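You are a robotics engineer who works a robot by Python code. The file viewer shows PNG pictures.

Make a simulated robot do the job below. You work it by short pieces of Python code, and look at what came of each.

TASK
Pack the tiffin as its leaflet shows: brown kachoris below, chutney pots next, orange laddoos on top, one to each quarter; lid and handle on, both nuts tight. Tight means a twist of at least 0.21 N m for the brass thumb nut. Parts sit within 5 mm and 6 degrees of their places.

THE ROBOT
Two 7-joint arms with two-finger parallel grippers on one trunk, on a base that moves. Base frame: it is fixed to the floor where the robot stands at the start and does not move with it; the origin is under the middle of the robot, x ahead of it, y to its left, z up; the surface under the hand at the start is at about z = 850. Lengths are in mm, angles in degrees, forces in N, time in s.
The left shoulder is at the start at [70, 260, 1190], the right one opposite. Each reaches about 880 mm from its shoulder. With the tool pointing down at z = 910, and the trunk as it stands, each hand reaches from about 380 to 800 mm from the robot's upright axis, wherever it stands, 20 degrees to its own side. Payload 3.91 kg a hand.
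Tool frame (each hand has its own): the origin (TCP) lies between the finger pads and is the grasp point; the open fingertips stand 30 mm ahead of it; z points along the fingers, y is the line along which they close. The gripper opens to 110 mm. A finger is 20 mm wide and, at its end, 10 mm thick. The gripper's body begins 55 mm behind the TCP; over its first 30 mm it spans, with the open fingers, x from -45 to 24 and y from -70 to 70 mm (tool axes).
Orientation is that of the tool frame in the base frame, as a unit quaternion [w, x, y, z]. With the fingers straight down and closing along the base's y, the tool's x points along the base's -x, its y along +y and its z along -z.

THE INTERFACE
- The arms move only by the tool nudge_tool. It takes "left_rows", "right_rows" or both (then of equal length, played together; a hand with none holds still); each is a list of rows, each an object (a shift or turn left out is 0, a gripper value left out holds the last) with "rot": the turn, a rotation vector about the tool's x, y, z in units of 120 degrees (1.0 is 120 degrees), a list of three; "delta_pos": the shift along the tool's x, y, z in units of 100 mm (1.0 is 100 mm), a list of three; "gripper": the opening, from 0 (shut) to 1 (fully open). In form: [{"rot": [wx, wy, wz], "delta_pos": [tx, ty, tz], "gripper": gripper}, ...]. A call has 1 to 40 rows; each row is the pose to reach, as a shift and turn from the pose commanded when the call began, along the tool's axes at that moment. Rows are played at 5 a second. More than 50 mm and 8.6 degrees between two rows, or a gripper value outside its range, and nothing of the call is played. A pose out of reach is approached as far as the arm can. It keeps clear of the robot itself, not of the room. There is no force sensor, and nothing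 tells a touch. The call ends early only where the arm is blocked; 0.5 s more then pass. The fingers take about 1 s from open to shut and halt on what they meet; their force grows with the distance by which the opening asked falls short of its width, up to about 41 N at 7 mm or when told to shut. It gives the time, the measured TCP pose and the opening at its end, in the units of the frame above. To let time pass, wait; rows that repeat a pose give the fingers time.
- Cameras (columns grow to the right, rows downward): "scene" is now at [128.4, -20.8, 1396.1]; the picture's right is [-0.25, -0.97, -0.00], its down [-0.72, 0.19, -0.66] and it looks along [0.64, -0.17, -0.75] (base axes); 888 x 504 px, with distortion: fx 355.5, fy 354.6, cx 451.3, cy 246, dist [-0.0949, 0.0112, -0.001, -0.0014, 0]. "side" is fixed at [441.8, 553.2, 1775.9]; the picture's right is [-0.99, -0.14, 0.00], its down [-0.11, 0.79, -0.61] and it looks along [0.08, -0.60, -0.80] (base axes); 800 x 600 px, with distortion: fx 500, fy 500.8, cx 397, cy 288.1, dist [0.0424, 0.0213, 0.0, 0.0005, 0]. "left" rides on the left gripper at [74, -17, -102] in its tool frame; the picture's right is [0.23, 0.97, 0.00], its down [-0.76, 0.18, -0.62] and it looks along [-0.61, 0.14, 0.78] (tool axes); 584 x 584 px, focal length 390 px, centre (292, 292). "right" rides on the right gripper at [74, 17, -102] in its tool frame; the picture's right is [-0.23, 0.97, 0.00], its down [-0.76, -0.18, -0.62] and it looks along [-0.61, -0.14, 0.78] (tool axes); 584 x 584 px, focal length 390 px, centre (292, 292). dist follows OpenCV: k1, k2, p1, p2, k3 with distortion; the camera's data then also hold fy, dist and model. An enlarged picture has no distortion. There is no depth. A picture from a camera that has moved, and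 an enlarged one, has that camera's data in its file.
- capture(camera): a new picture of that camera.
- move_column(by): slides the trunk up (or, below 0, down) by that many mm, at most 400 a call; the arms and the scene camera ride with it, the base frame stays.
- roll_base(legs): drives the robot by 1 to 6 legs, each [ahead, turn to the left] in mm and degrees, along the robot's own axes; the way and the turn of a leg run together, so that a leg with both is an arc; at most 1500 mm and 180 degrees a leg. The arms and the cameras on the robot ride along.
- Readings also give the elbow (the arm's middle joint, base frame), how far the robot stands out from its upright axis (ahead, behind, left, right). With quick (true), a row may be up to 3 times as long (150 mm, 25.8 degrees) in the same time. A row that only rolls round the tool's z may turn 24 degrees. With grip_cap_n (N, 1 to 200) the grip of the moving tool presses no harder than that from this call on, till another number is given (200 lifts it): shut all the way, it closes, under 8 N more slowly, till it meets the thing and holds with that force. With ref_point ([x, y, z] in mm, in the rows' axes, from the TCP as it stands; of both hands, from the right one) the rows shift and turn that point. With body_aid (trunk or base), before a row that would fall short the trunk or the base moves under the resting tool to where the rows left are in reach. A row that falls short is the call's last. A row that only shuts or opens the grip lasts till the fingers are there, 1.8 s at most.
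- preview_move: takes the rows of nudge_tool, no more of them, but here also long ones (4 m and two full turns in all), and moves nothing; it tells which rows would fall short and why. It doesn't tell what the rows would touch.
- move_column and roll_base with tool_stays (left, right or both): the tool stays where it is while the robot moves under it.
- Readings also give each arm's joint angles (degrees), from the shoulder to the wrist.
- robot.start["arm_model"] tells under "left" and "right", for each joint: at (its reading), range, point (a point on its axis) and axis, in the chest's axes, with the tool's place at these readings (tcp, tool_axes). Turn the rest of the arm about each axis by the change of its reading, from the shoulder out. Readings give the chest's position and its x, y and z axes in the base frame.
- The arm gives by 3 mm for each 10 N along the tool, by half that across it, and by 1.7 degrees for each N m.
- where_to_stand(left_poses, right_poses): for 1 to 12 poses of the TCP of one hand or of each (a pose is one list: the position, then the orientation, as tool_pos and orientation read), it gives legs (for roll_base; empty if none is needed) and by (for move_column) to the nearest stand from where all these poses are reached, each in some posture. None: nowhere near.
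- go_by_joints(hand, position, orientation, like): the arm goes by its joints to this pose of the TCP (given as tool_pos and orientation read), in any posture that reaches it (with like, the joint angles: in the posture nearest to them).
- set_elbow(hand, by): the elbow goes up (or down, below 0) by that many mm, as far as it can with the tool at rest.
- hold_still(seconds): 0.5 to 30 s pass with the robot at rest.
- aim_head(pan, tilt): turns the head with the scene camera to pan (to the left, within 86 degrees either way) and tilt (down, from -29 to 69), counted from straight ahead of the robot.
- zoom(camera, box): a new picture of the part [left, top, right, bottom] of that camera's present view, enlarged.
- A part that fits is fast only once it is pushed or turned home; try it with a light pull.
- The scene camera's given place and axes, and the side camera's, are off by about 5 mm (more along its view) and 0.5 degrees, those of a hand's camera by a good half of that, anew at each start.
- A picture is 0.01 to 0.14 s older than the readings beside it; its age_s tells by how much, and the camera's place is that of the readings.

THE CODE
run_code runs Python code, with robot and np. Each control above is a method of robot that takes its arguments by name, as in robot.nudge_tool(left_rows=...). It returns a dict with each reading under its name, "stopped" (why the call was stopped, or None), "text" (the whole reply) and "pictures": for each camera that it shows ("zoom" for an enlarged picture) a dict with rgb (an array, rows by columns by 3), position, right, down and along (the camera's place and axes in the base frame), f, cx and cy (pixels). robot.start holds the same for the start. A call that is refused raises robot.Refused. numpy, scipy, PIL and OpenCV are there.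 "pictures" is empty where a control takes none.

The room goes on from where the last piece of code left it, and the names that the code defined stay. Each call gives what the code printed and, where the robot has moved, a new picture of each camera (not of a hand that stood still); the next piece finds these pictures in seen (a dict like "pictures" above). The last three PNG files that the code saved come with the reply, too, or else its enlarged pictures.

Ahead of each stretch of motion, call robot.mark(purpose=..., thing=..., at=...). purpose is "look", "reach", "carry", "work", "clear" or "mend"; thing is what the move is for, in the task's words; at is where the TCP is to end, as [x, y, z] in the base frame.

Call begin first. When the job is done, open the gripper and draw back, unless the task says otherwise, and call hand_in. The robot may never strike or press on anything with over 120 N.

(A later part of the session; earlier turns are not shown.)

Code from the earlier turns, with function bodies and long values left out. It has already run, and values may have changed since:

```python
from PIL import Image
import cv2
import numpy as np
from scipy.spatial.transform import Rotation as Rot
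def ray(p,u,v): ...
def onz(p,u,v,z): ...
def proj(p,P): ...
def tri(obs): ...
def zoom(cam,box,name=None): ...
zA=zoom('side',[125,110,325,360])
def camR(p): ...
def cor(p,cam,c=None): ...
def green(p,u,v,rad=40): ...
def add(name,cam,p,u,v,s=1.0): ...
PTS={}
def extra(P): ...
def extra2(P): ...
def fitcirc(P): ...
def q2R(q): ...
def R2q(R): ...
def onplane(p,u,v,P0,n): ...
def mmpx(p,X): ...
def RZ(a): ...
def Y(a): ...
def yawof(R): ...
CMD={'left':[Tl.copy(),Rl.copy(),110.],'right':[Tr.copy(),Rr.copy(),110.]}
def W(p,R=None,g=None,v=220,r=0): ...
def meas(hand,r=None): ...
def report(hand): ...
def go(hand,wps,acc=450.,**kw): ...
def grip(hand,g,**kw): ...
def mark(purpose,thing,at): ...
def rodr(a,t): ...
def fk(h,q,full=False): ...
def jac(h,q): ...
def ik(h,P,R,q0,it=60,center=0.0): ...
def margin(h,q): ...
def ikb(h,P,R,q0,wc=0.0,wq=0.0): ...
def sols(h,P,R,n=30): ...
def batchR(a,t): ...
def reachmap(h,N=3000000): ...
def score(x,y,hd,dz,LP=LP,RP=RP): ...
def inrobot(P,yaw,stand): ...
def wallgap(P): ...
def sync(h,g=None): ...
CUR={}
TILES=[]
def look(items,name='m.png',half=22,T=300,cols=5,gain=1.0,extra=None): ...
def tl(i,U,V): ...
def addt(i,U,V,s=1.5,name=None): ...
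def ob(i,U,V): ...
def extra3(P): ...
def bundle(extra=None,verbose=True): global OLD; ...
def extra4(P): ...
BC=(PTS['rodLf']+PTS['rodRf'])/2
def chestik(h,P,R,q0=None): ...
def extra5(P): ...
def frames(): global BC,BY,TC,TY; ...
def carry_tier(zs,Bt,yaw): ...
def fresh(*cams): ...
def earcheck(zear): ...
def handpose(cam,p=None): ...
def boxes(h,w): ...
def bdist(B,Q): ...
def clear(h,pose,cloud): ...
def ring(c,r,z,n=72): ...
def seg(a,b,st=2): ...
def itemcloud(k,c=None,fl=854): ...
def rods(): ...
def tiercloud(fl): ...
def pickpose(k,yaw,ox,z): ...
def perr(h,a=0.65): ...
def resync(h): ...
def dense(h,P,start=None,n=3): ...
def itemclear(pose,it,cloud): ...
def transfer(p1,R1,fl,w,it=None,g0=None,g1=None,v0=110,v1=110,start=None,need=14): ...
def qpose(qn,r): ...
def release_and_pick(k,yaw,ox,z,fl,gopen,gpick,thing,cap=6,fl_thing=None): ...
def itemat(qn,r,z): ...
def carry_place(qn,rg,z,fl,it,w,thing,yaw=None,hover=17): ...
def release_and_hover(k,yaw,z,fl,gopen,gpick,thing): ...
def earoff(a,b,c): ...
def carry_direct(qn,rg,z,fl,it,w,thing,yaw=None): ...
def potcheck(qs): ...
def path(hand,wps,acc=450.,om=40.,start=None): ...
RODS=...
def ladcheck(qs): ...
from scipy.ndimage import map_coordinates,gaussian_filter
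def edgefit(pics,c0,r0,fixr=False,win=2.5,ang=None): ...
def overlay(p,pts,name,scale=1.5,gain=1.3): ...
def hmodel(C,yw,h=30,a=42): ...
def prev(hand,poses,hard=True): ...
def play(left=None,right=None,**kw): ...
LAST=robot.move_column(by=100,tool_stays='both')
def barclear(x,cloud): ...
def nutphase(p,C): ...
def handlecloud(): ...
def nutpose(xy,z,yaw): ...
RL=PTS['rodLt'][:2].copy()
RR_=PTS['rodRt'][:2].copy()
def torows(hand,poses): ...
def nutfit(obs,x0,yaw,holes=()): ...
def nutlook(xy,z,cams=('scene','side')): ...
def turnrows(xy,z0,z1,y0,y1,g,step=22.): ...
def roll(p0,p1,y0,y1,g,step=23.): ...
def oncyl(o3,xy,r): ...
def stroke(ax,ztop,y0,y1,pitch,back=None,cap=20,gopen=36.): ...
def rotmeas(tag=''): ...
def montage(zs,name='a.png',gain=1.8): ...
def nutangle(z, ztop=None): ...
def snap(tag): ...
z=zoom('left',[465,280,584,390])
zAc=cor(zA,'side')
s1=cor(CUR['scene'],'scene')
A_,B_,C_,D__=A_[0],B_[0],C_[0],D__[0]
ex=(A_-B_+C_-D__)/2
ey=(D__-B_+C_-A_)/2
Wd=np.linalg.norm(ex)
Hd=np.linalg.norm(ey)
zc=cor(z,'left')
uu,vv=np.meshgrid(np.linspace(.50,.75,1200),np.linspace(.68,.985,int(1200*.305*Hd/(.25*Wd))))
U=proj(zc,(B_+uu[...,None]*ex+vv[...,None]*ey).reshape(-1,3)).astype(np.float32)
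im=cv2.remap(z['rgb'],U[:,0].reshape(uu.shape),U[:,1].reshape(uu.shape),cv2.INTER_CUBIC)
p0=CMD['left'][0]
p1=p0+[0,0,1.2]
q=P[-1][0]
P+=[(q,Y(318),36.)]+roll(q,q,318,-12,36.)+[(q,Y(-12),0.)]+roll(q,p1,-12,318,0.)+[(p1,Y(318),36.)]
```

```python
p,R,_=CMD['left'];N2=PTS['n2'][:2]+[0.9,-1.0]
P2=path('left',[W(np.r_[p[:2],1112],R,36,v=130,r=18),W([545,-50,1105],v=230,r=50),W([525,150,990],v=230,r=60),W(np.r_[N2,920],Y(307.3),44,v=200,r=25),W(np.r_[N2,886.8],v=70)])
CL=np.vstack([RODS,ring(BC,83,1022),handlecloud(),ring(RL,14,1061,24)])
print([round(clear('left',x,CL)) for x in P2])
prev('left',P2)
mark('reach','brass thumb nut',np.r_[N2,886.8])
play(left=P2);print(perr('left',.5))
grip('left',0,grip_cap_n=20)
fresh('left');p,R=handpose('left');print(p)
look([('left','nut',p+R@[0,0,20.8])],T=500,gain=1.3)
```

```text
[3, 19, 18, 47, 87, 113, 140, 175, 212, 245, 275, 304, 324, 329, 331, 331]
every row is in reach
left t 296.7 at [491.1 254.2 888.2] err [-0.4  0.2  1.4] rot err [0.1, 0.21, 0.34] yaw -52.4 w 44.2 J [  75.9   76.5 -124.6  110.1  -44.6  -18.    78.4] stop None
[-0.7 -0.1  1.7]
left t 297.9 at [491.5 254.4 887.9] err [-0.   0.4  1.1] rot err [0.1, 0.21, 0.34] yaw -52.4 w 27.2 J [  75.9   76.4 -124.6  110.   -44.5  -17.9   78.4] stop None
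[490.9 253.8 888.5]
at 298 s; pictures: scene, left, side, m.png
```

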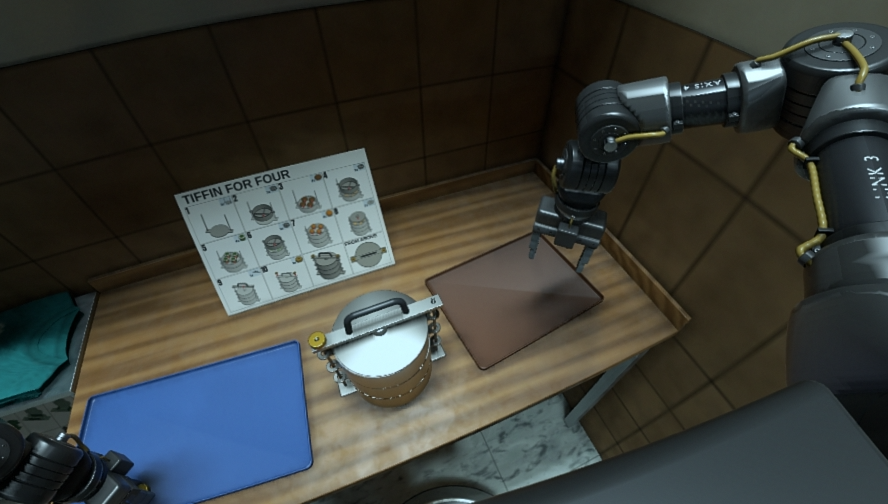

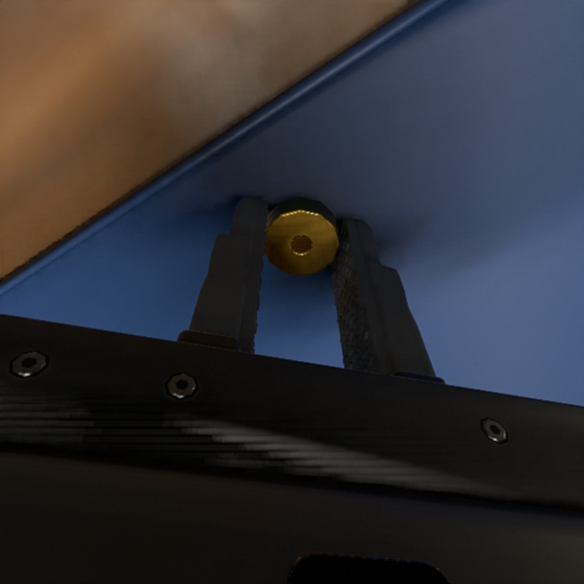

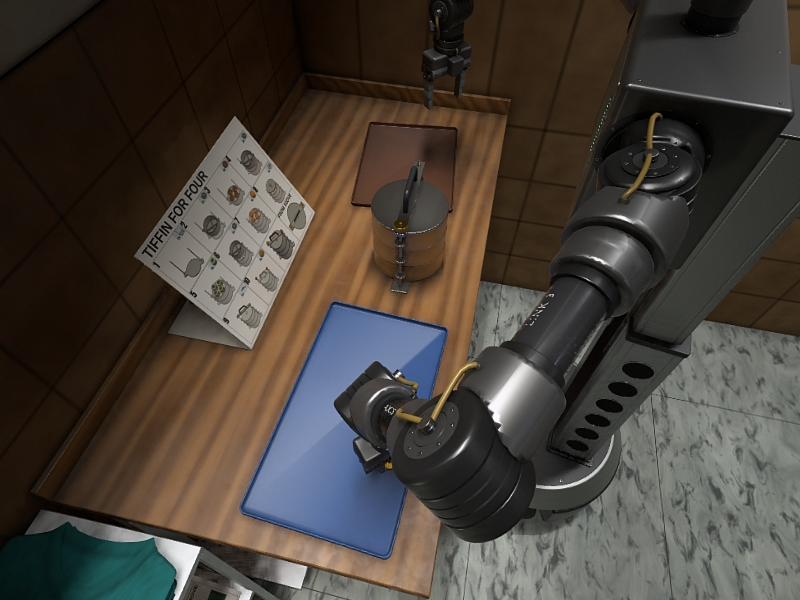

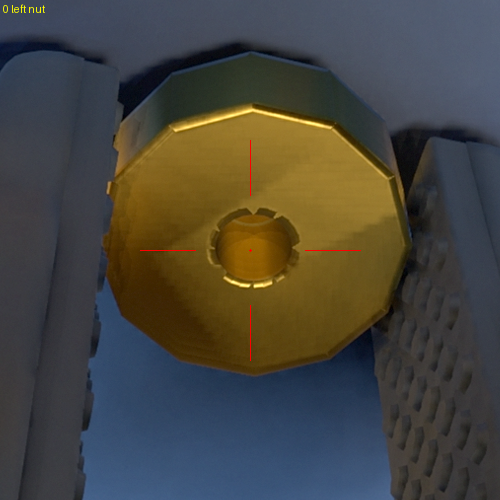

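```python
NO=np.array([-0.6,0,0])
AXR=RR_+[-0.2,-0.7]
h,Rh=nutpose(AXR,1105,315)
p=CMD['left'][0]
P=path('left',[W(np.r_[p[:2],915],CMD['left'][1],v=110,r=20),W([535,110,1030],v=230,r=60),W([540,-90,1145],v=230,r=60),W(np.r_[h[:2],1145],Rh,v=220,r=22),W(h,v=70)])
print([round(min(clear('left',x,CL),itemclear(x,(0,14,36,22),CL))) for x in P])
prev('left',P+[(h-[0,0,22],Y(315-a),0) for a in range(0,331,30)])
mark('carry','brass thumb nut',np.r_[h[:2],1085])
play(left=P);print(perr('left',.5));fresh()
p,R=handpose('left');print(np.degrees(Rot.from_matrix(R@CMD['left'][1].T).as_rotvec()).round(2).tolist())
nt=np.r_[RR_,1105-21]
look([('left','rodtop',np.r_[RR_,1047]),('scene','nut',nt),('side','nut',nt)],T=500,half=28,gain=1.4,extra=[np.r_[RR_,z] for z in (1061.1,1047,1009.8,956.5,903.3,856.7)])
```

```text
[331, 326, 303, 271, 237, 203, 170, 141, 121, 91, 60, 46, 33, 17, 17, 17, 20, 30, 30, 16, 8]
every row is in reach
left t 302.7 at [ 511.4 -346.7 1105.7] err [0.2 0.2 0.7] rot err [0.17, -0.19, -0.03] yaw -45.0 w 27.1 J [ 104.2  -11.9 -109.5   87.2  -68.3   14.9  158.2] stop None
[1.3 0.4 0.9]
[0.04, -0.2, -0.02]
at 303 s; pictures: scene, left, side, m.png
```

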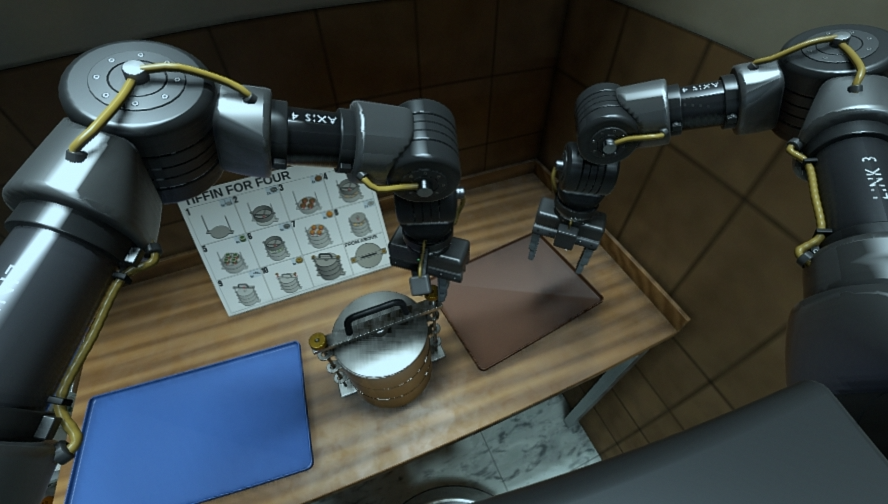

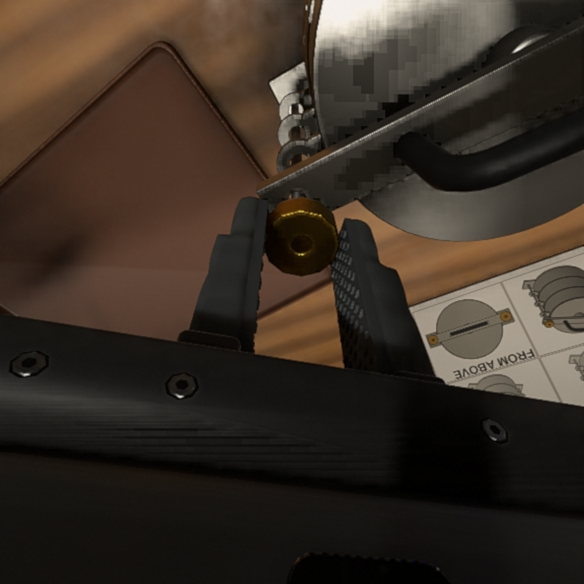

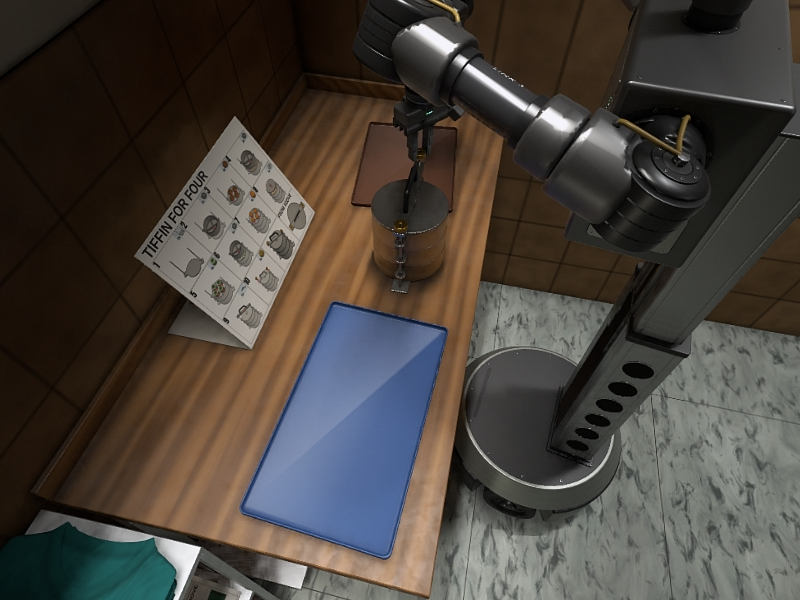

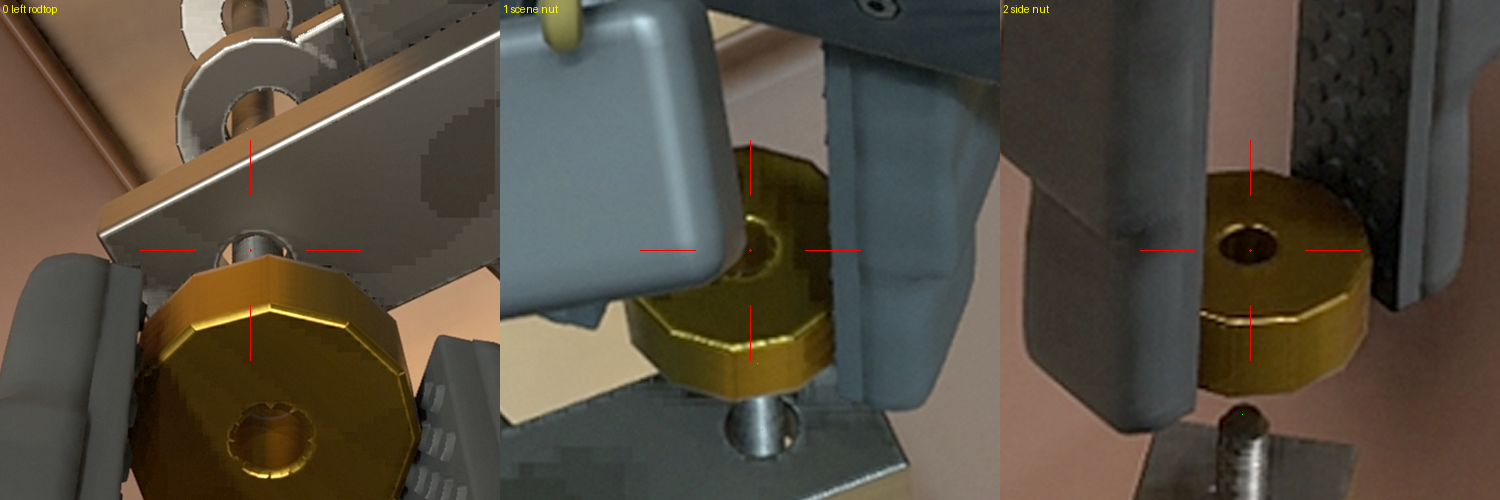

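```python
X,e=tri([ob(1,745,247),ob(2,1248,244)]);print(X,X-nt,e)
AXR=AXR-(X-nt)[:2]*0.8;DZ=1105-X[2];print(DZ)
h,Rh=nutpose(AXR,1064.7+DZ,315)
mark('carry','brass thumb nut',h)
go('left',[W(np.r_[h[:2],1100],v=25,r=2),W(h,v=15)])
nutlook(RR_,1066)
```

```text
[ 512.  -346.1 1085.1] [0.1 0.5 1.1] [0.15, 0.15]
19.933314124442177
left t 304.2 at [ 510.9 -347.6 1085.3] err [-0.2 -0.3  0.7] rot err [0.11, -0.04, -0.03] yaw -45.0 w 27.1 J [ 101.9  -12.3 -110.7   86.5  -67.5   12.9  157.9] stop None
hand [ 512.6 -346.1 1086.3] [1.5 1.2 1.7] rot [0.14, -0.17, -0.04]
at 304 s; pictures: scene, left, side, m.png
```

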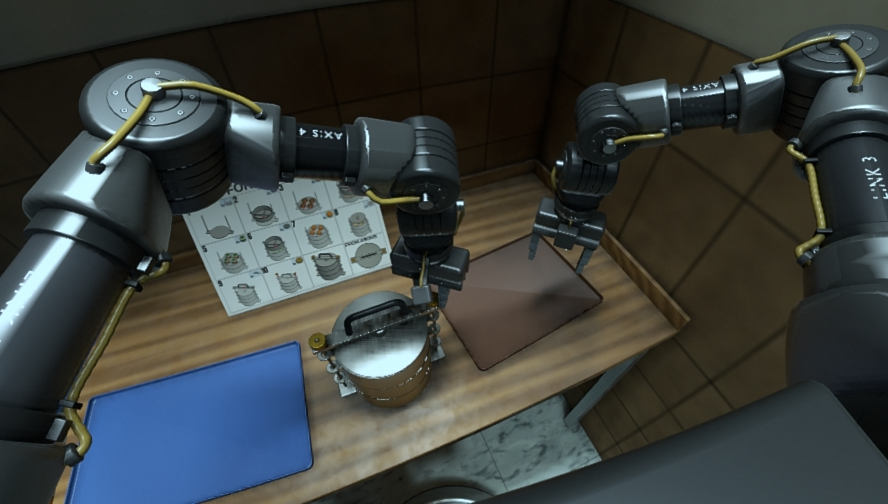

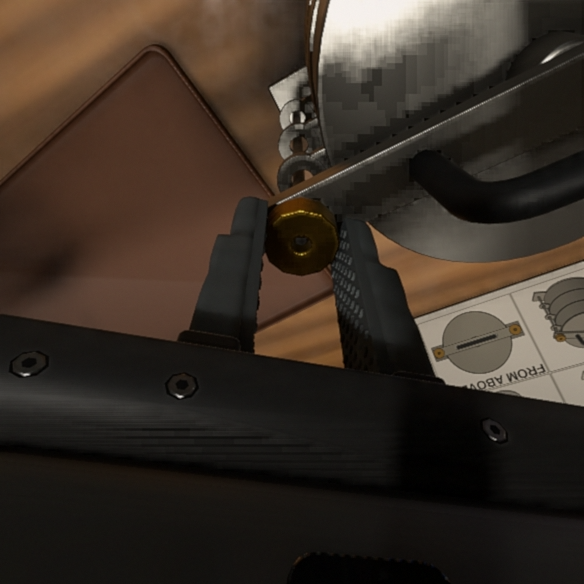

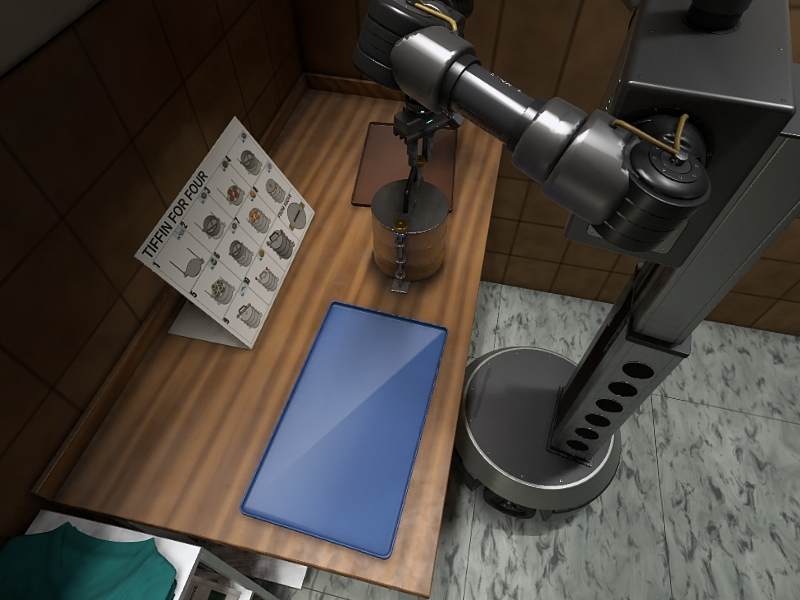

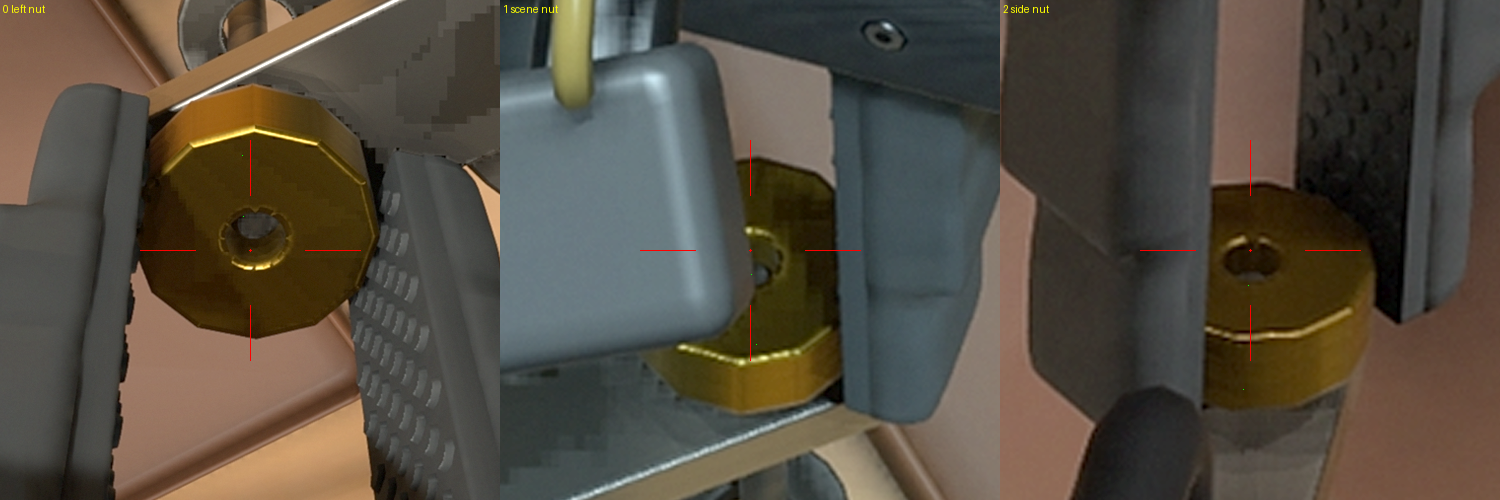

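```python
P=turnrows(AXR,h[2],h[2]-2.0,315,-12,0.,step=23.);q=P[-1][0]
P+=[(q,Y(-12),36.)]+roll(q,np.r_[AXR,1064+21.6],-12,318,36.)
prev('left',P);mark('work','brass thumb nut',P[-1][0])
play(left=P,grip_cap_n=20)
nutlook(RR_,1064)
```

```text
every row is in reach
left t 311.7 at [ 513.3 -347.2 1086.2] err [1.7 0.5 0.6] rot err [0.07, -0.15, 0.27] yaw -41.7 w 35.9 J [  99.   -11.6 -106.6   85.1  -72.5   10.3  159. ] stop None
hand [ 512.2 -347.2 1085.9] [0.6 0.5 0.3] rot [0.09, -0.05, 0.33]
at 312 s; pictures: scene, left, side, m.png
```

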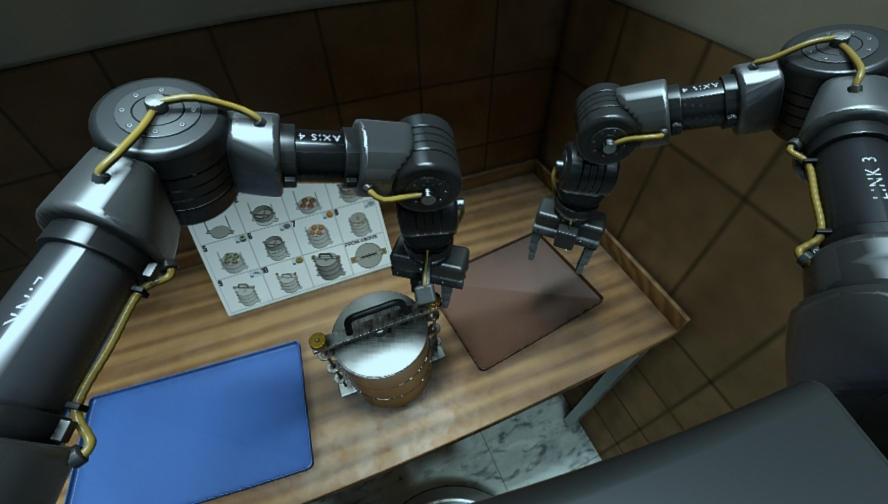

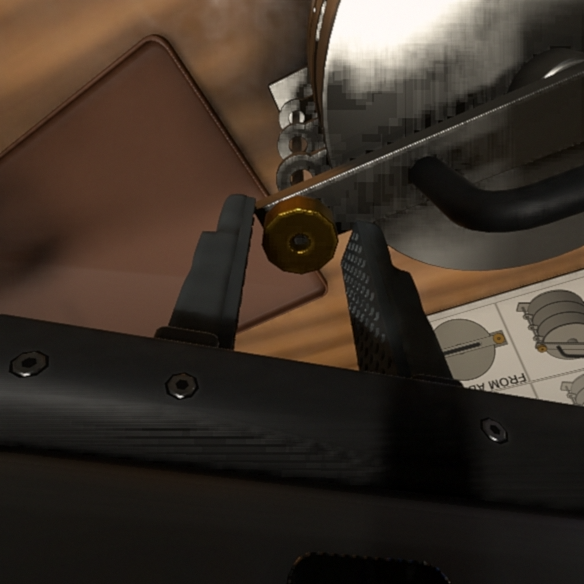

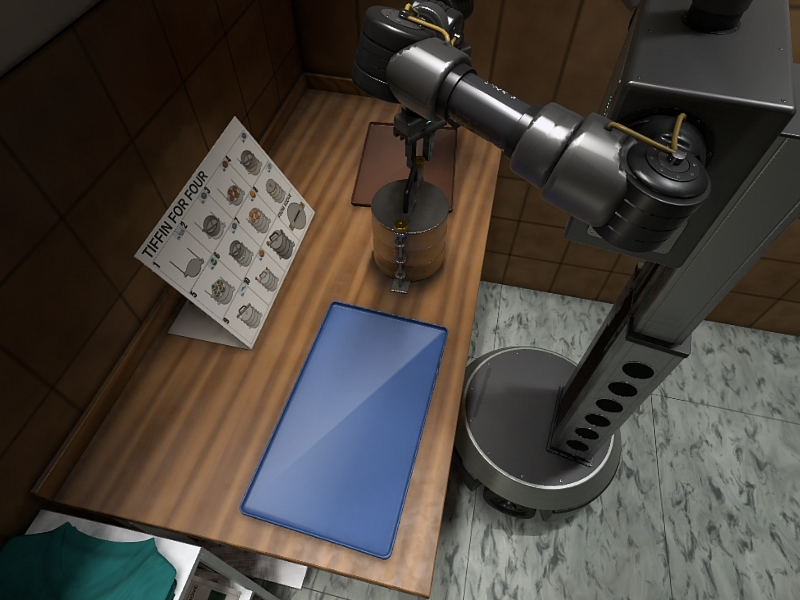

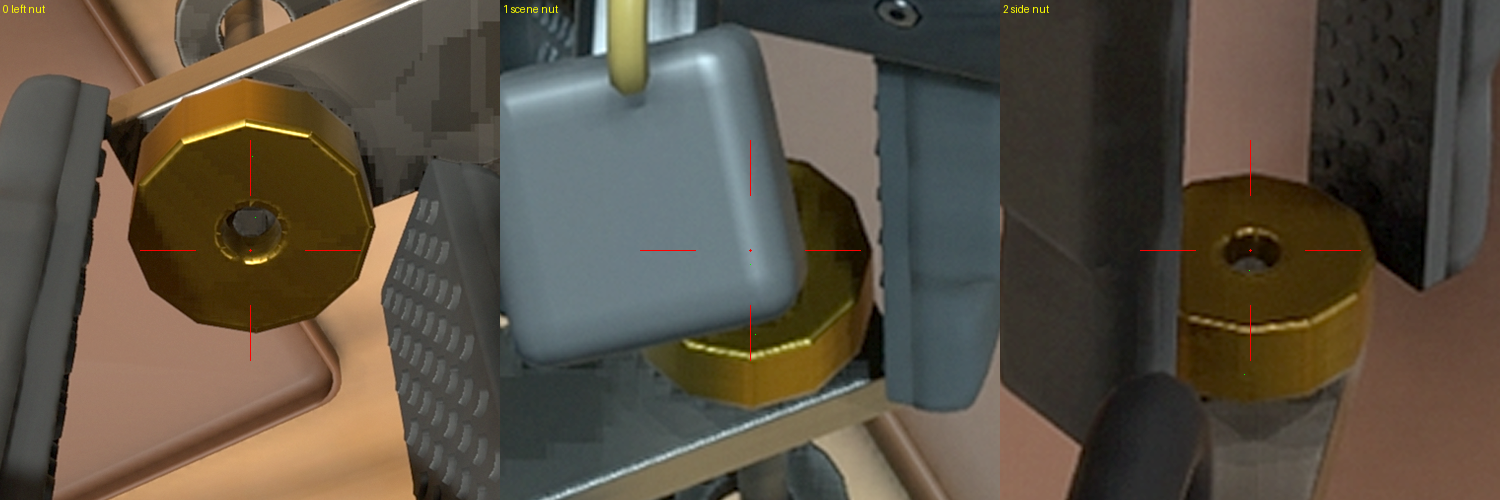

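```python
NO=np.zeros(3);ZR=1064.1;AXR=RR_+[-0.6,-0.8]
for i in range(2): ZR=stroke(AXR,ZR-0.3,318,-12,1.0,back=318)+0.3
print(ZR);nutlook(RR_,ZR)
T_b=list(TILES)
look([('scene','Lend',np.r_[RL,1046.5]),('side','Lend',np.r_[RL,1046.5]),('scene','rodLf'),('side','rodLf')],name='a.png',T=450,half=26,cols=4,gain=1.4)
```

```text
left t 320.4 at [ 511.7 -346.6 1084.1] err [ 0.4  0.8 -0.4] rot err [0.11, -0.04, 0.16] yaw -41.8 w 36.2 J [ 100.5  -11.6 -108.3   86.1  -70.4   11.6  159.9] stop None
left t 328.7 at [ 511.  -347.  1083.4] err [-0.3  0.4 -0.2] rot err [0.15, 0.07, 0.31] yaw -41.7 w 36.2 J [  98.6  -11.5 -106.6   85.1  -72.5   10.   158.8] stop None
1062.2666666666664
hand [ 513.2 -346.3 1083.6] [1.9 1.1 0.1] rot [0.09, 0.0, 0.34]
at 329 s; pictures: scene, side, m.png, a.png
```

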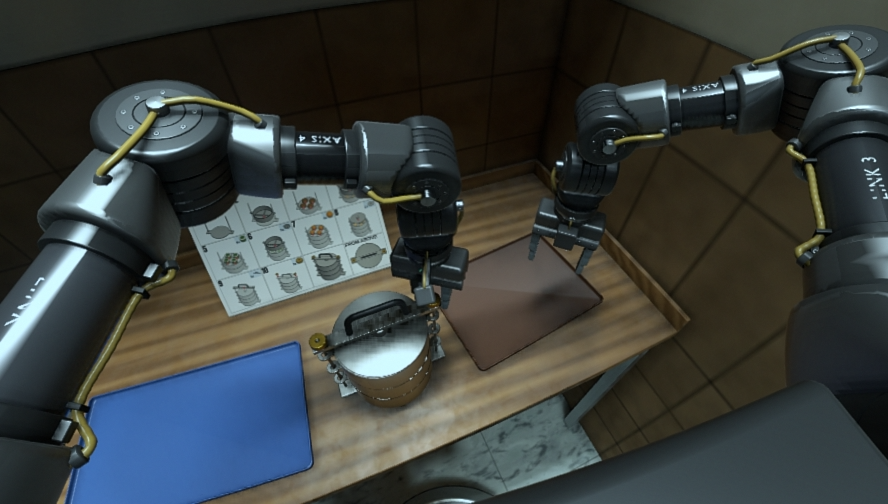

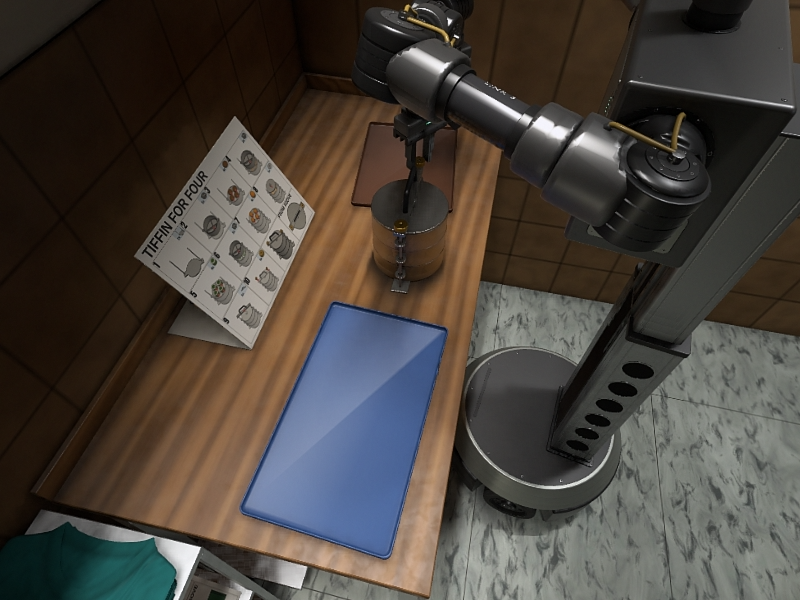

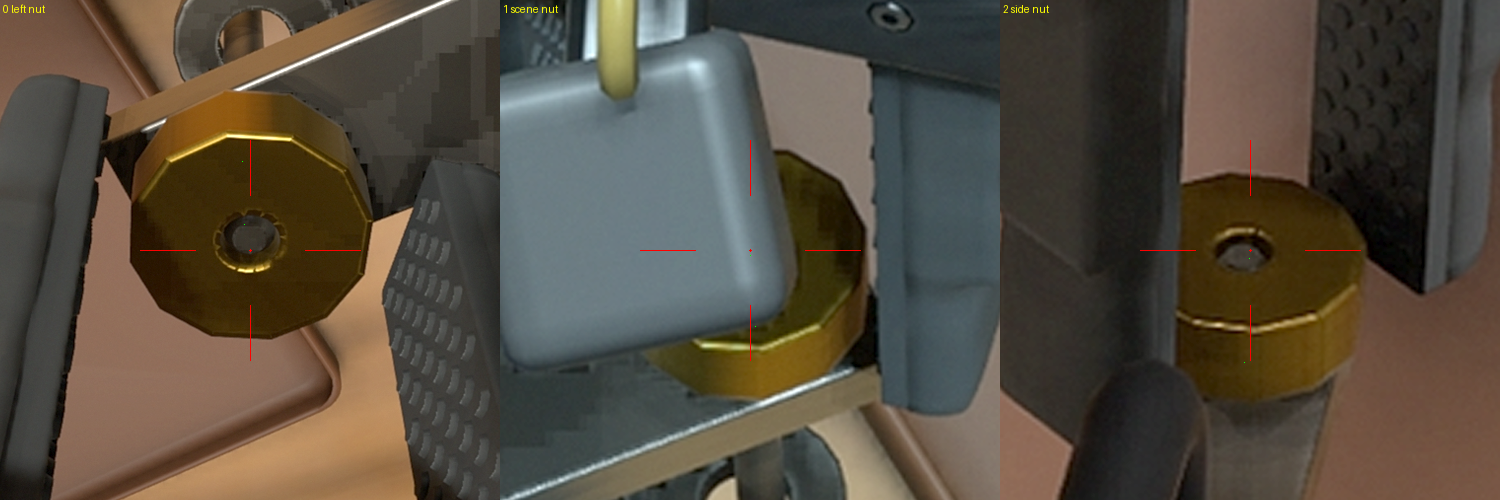

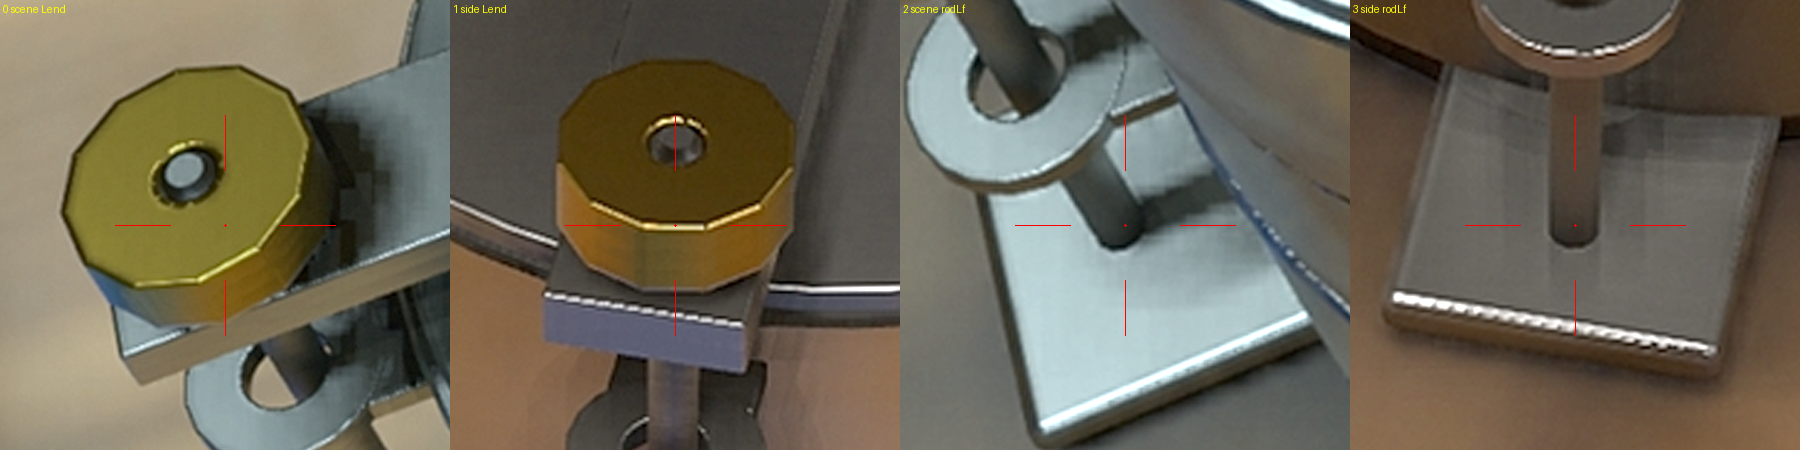

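```python
RR_=RR_+[0.8,0.1];AXR=RR_+[-0.7,-0.7]
BOXL=[375,262,425,300]
def gray(z): return cv2.cvtColor(z['rgb'],cv2.COLOR_RGB2GRAY).astype(np.float32)
class Track:
    def __init__(s,cam,X,hb=45):
        s.cam=cam;p=cor(CUR[cam],cam);u,v=proj(p,X)[0];s.box=[u-50,v-50,u+50,v+50];z=zoom(cam,s.box);zc=cor(z,cam);u,v=proj(zc,X)[0].round().astype(int)
        s.uv=np.array([u,v]);s.hb=hb;s.t=gray(z)[v-hb:v+hb,u-hb:u+hb];s.mm=((X-zc['position'])@zc['along'])/zc['f']
    def __call__(s):
        g=gray(zoom(s.cam,s.box));m=cv2.matchTemplate(g,s.t,cv2.TM_CCOEFF_NORMED);_,sc,_,(x,y)=cv2.minMaxLoc(m)
        f=lambda a,b,c:(a-c)/(2*(a-2*b+c))
        d=np.array([x+f(*m[y,x-1:x+2]),y+f(*m[y-1:y+2,x])])+s.hb-s.uv
        return d*s.mm,sc
trk=Track('side',np.r_[RL,856.7]+[0,4,0],hb=70)
def phase(ax,ztop):
    z=zoom('left',[245,185,360,300]);p,R=handpose('left',z if False else None);c=cor(z,'left')
    g=gaussian_filter(z['rgb'].astype(float),(1.2,1.2,0));a=np.radians(np.arange(0,360,1.5));best=None
    rr=np.linspace(10,17,71);out=[]
    zt=p[2]-ztop
    for t in a:
        U=proj(c,(np.c_[-0.8+rr*np.cos(t),rr*np.sin(t),np.full(71,22.)])@R.T+p)
        v=np.stack([map_coordinates(g[...,k],[U[:,1],U[:,0]],order=1) for k in range(3)],1);out.append(np.linalg.norm(np.gradient(v,axis=0),axis=1))
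    return z
LOG=[]
def feel(tag=''):
    fresh('left');p,R=handpose('left');pm,Rm=meas('left')
    a=np.degrees(Rot.from_matrix(R@CMD['left'][1].T).as_rotvec())[2];b=np.degrees(Rot.from_matrix(Rm@CMD['left'][1].T).as_rotvec())[2]
    d,sc=trk();z=zoom('left',[245,185,360,300]);LOG.append(dict(z=z,full=CUR['left'],yaw=yawof(CMD['left'][1])))
    print(tag,'yaw %.0f lag %.2f (%.2f %.2f) w %.1f tiffin'%(yawof(CMD['left'][1])%360,(a+b)/2,a,b,LAST['left_gripper_width']),np.round(d,2).tolist(),round(sc,2),'pos',(p+pm)/2-CMD['left'][0])
    return (a+b)/2,np.linalg.norm(d)
def sheet(L,name='a.png',n=5,s=330):
    ims=[cv2.resize(np.clip(l['z']['rgb']*1.8,0,255).astype(np.uint8),(s,s),interpolation=cv2.INTER_AREA) for l in L]
    while len(ims)%n: ims.append(ims[0]*0)
    Image.fromarray(np.vstack([np.hstack(ims[i:i+n]) for i in range(0,len(ims),n)])).save(name)
p0=np.r_[AXR,1062.4+21.2];mark('work','brass thumb nut',p0)
play(left=[(p0,Y(318),36.),(p0,Y(318),0.)]+roll(p0,p0-[0,0,.2],318,258,0.),grip_cap_n=20,quiet=True);YW=258
feel()
def creep(step,n,stoplag=0.7,pitch=1.0):
    global YW
    for i in range(n):
        if YW-step<-12.5: print('end of stroke');break
        p=CMD['left'][0];play(left=roll(p,p-[0,0,pitch*step/360],YW,YW-step,0.),quiet=True);YW-=step
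        lag,d=feel()
        if d>1.5 or lag>stoplag: break
creep(20,9)
sheet(LOG)
```

```text
yaw 258 lag 0.02 (0.13 -0.09) w 26.9 tiffin [-0.02, 0.01] 0.99 pos [-0.   0.1  0.2]
 yaw 238 lag 0.14 (0.28 -0.00) w 26.9 tiffin [-0.03, 0.01] 0.99 pos [0.3 0.2 0.4]
 yaw 218 lag -0.00 (0.08 -0.08) w 26.9 tiffin [-0.04, 0.01] 0.98 pos [-0.1  0.1 -0.2]
 yaw 198 lag -0.09 (-0.01 -0.17) w 26.9 tiffin [-0.11, 0.02] 0.97 pos [-0.1  0.6  0. ]
 yaw 178 lag 0.06 (0.07 0.05) w 26.9 tiffin [-0.07, 0.01] 0.98 pos [0.3 0.4 0.9]
 yaw 158 lag 0.24 (0.26 0.21) w 26.8 tiffin [-0.08, 0.02] 0.98 pos [ 1.1  0.2 -0. ]
 yaw 138 lag -0.21 (-0.23 -0.20) w 25.6 tiffin [-0.13, 0.02] 0.97 pos [0.3 0.7 0.4]
 yaw 118 lag 0.15 (0.16 0.15) w 25.6 tiffin [-0.18, 0.03] 0.96 pos [0.6 0.9 0. ]
 yaw 98 lag 0.06 (0.09 0.03) w 25.6 tiffin [-0.2, 0.01] 0.96 pos [0.5 0.7 0.7]
 yaw 78 lag 0.27 (0.31 0.23) w 25.6 tiffin [-0.27, 0.02] 0.96 pos [0.1 0.7 1. ]
at 339 s; pictures: scene, left, side, a.png
```

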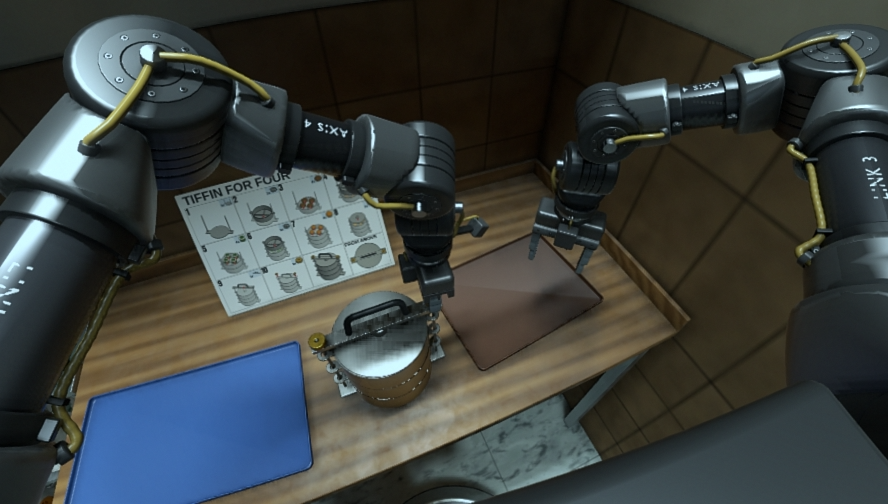

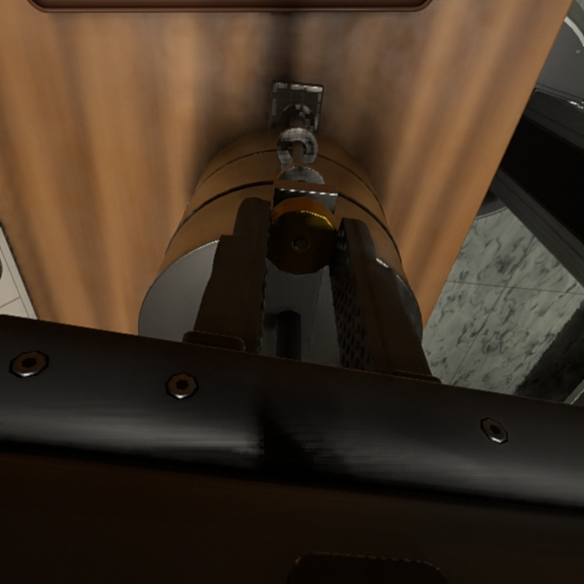

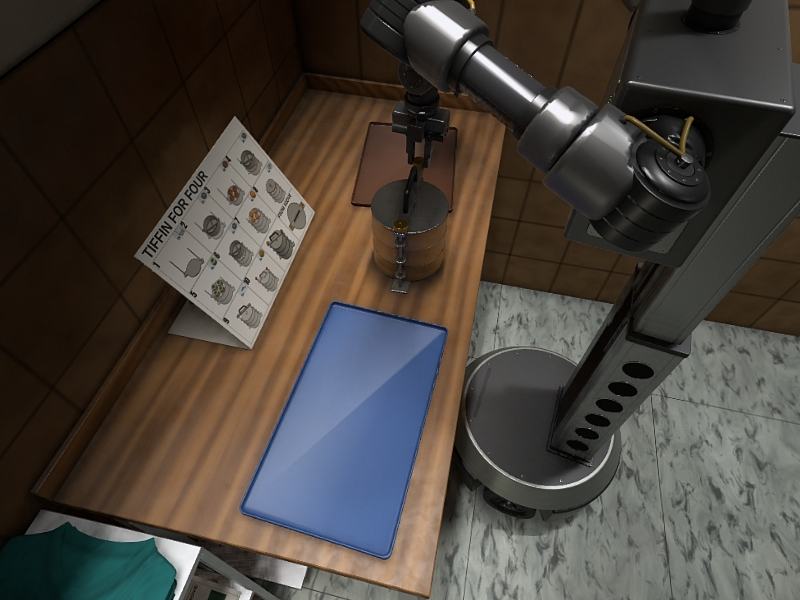

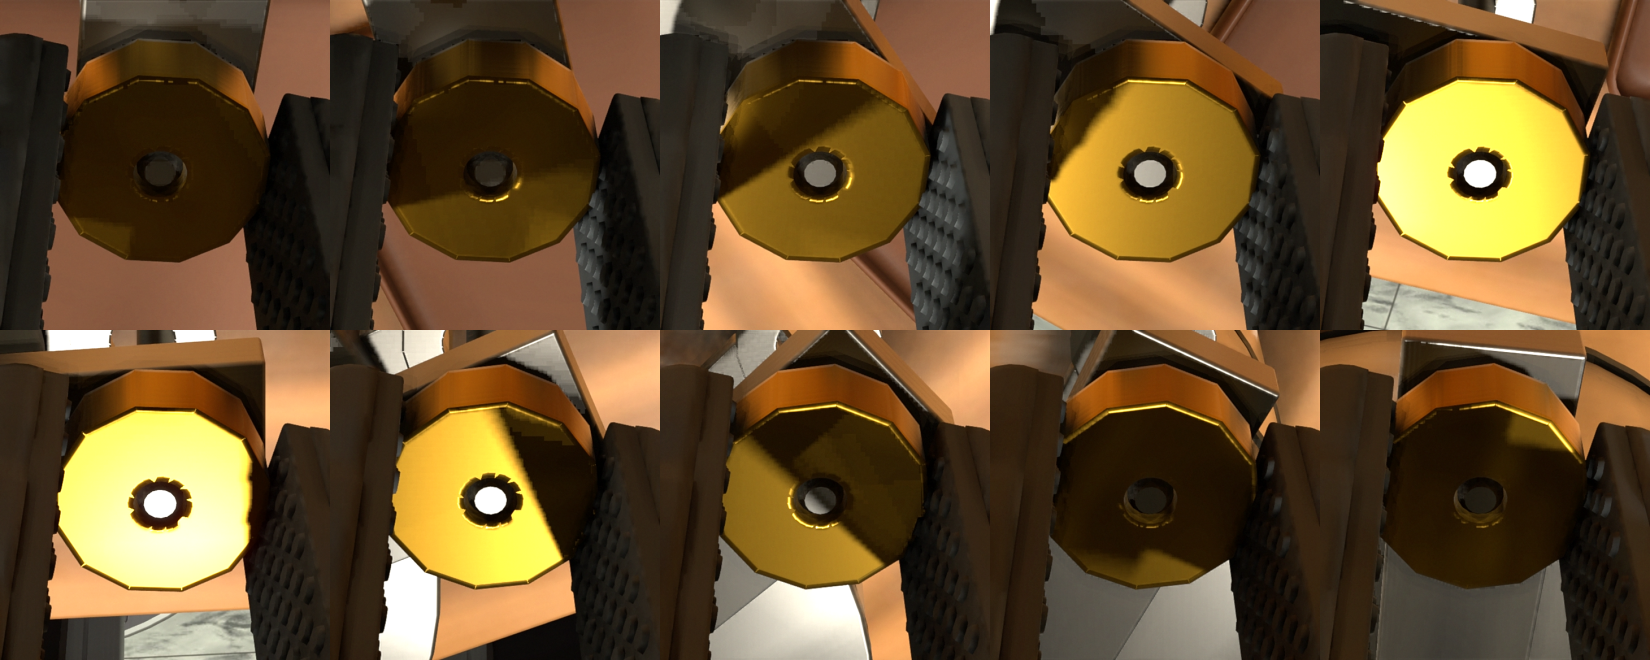

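```python
import inspect
mark('work','brass thumb nut',CMD['left'][0])
n0=len(LOG)
creep(20,4,stoplag=0.7)
sheet(LOG[n0-1:])
```

```text
yaw 58 lag 0.12 (0.09 0.15) w 25.5 tiffin [-0.3, 0.02] 0.96 pos [0.1 0.3 0.7]
 yaw 38 lag 0.53 (0.53 0.54) w 25.5 tiffin [-0.34, 0.03] 0.96 pos [0.5 0.7 1. ]
 yaw 18 lag 0.37 (0.32 0.42) w 25.5 tiffin [-0.39, 0.03] 0.95 pos [0.2 0.9 0.4]
 yaw 358 lag 0.45 (0.50 0.40) w 25.6 tiffin [-0.46, 0.04] 0.94 pos [0.8 0.4 0.4]
at 343 s; pictures: scene, left, side, a.png
```

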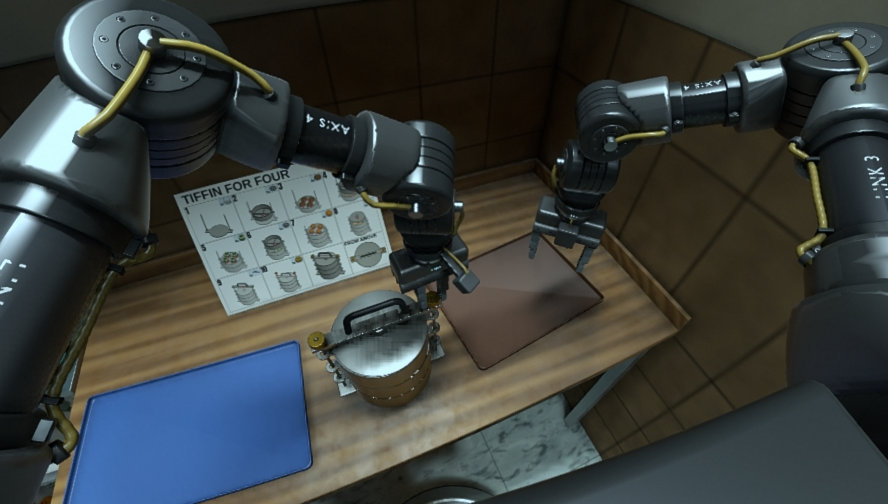

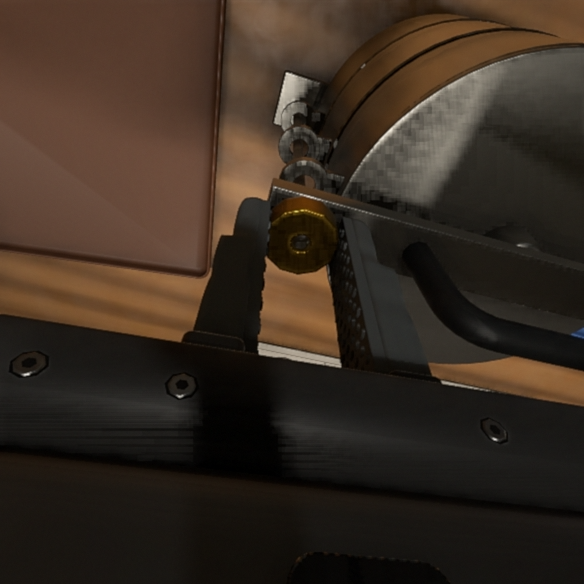

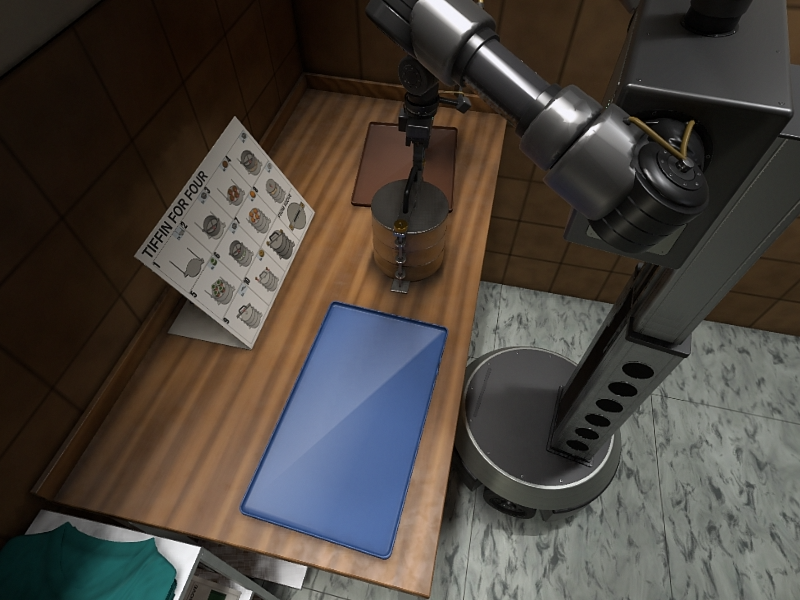

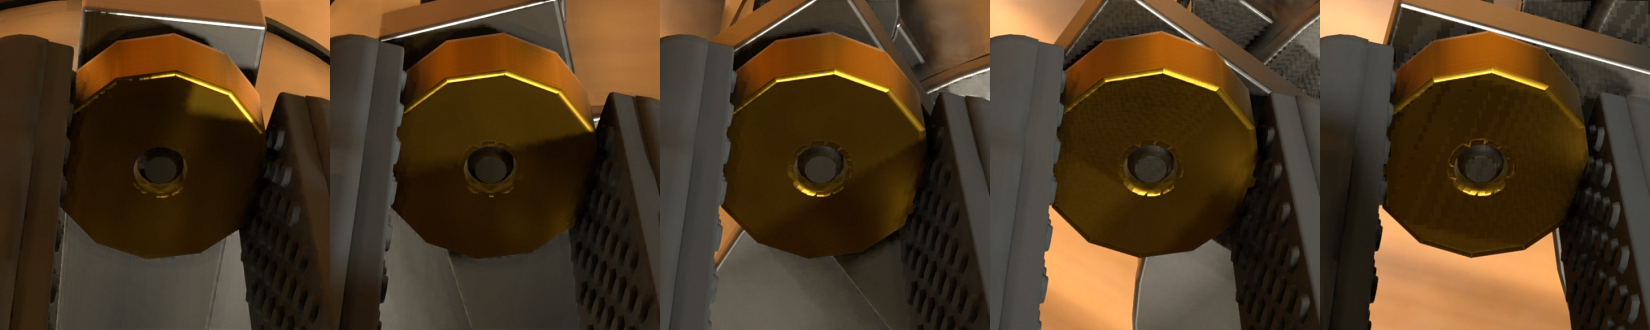

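```python
p=CMD['left'][0].copy()
mark('work','brass thumb nut',p)
n0=len(LOG)
play(left=[(p,Y(YW),36.)],quiet=True)
feel('open')
play(left=roll(p,p,YW,YW+180,36.)+[(p,Y(YW+180),0.)],grip_cap_n=35,quiet=True);YW+=180
feel('regrip')
creep(20,3,stoplag=0.75)
sheet(LOG[n0:])
```

```text
open yaw 358 lag 0.17 (0.17 0.17) w 36.4 tiffin [-0.47, 0.04] 0.94 pos [ 1.4  1.2 -0.6]
regrip yaw 178 lag 0.38 (0.36 0.40) w 25.2 tiffin [-0.46, 0.04] 0.94 pos [0.6 1.5 0.5]
 yaw 158 lag 0.84 (0.88 0.80) w 25.2 tiffin [-0.53, 0.05] 0.94 pos [0.2 1.4 1. ]
at 347 s; pictures: scene, left, side, a.png
```

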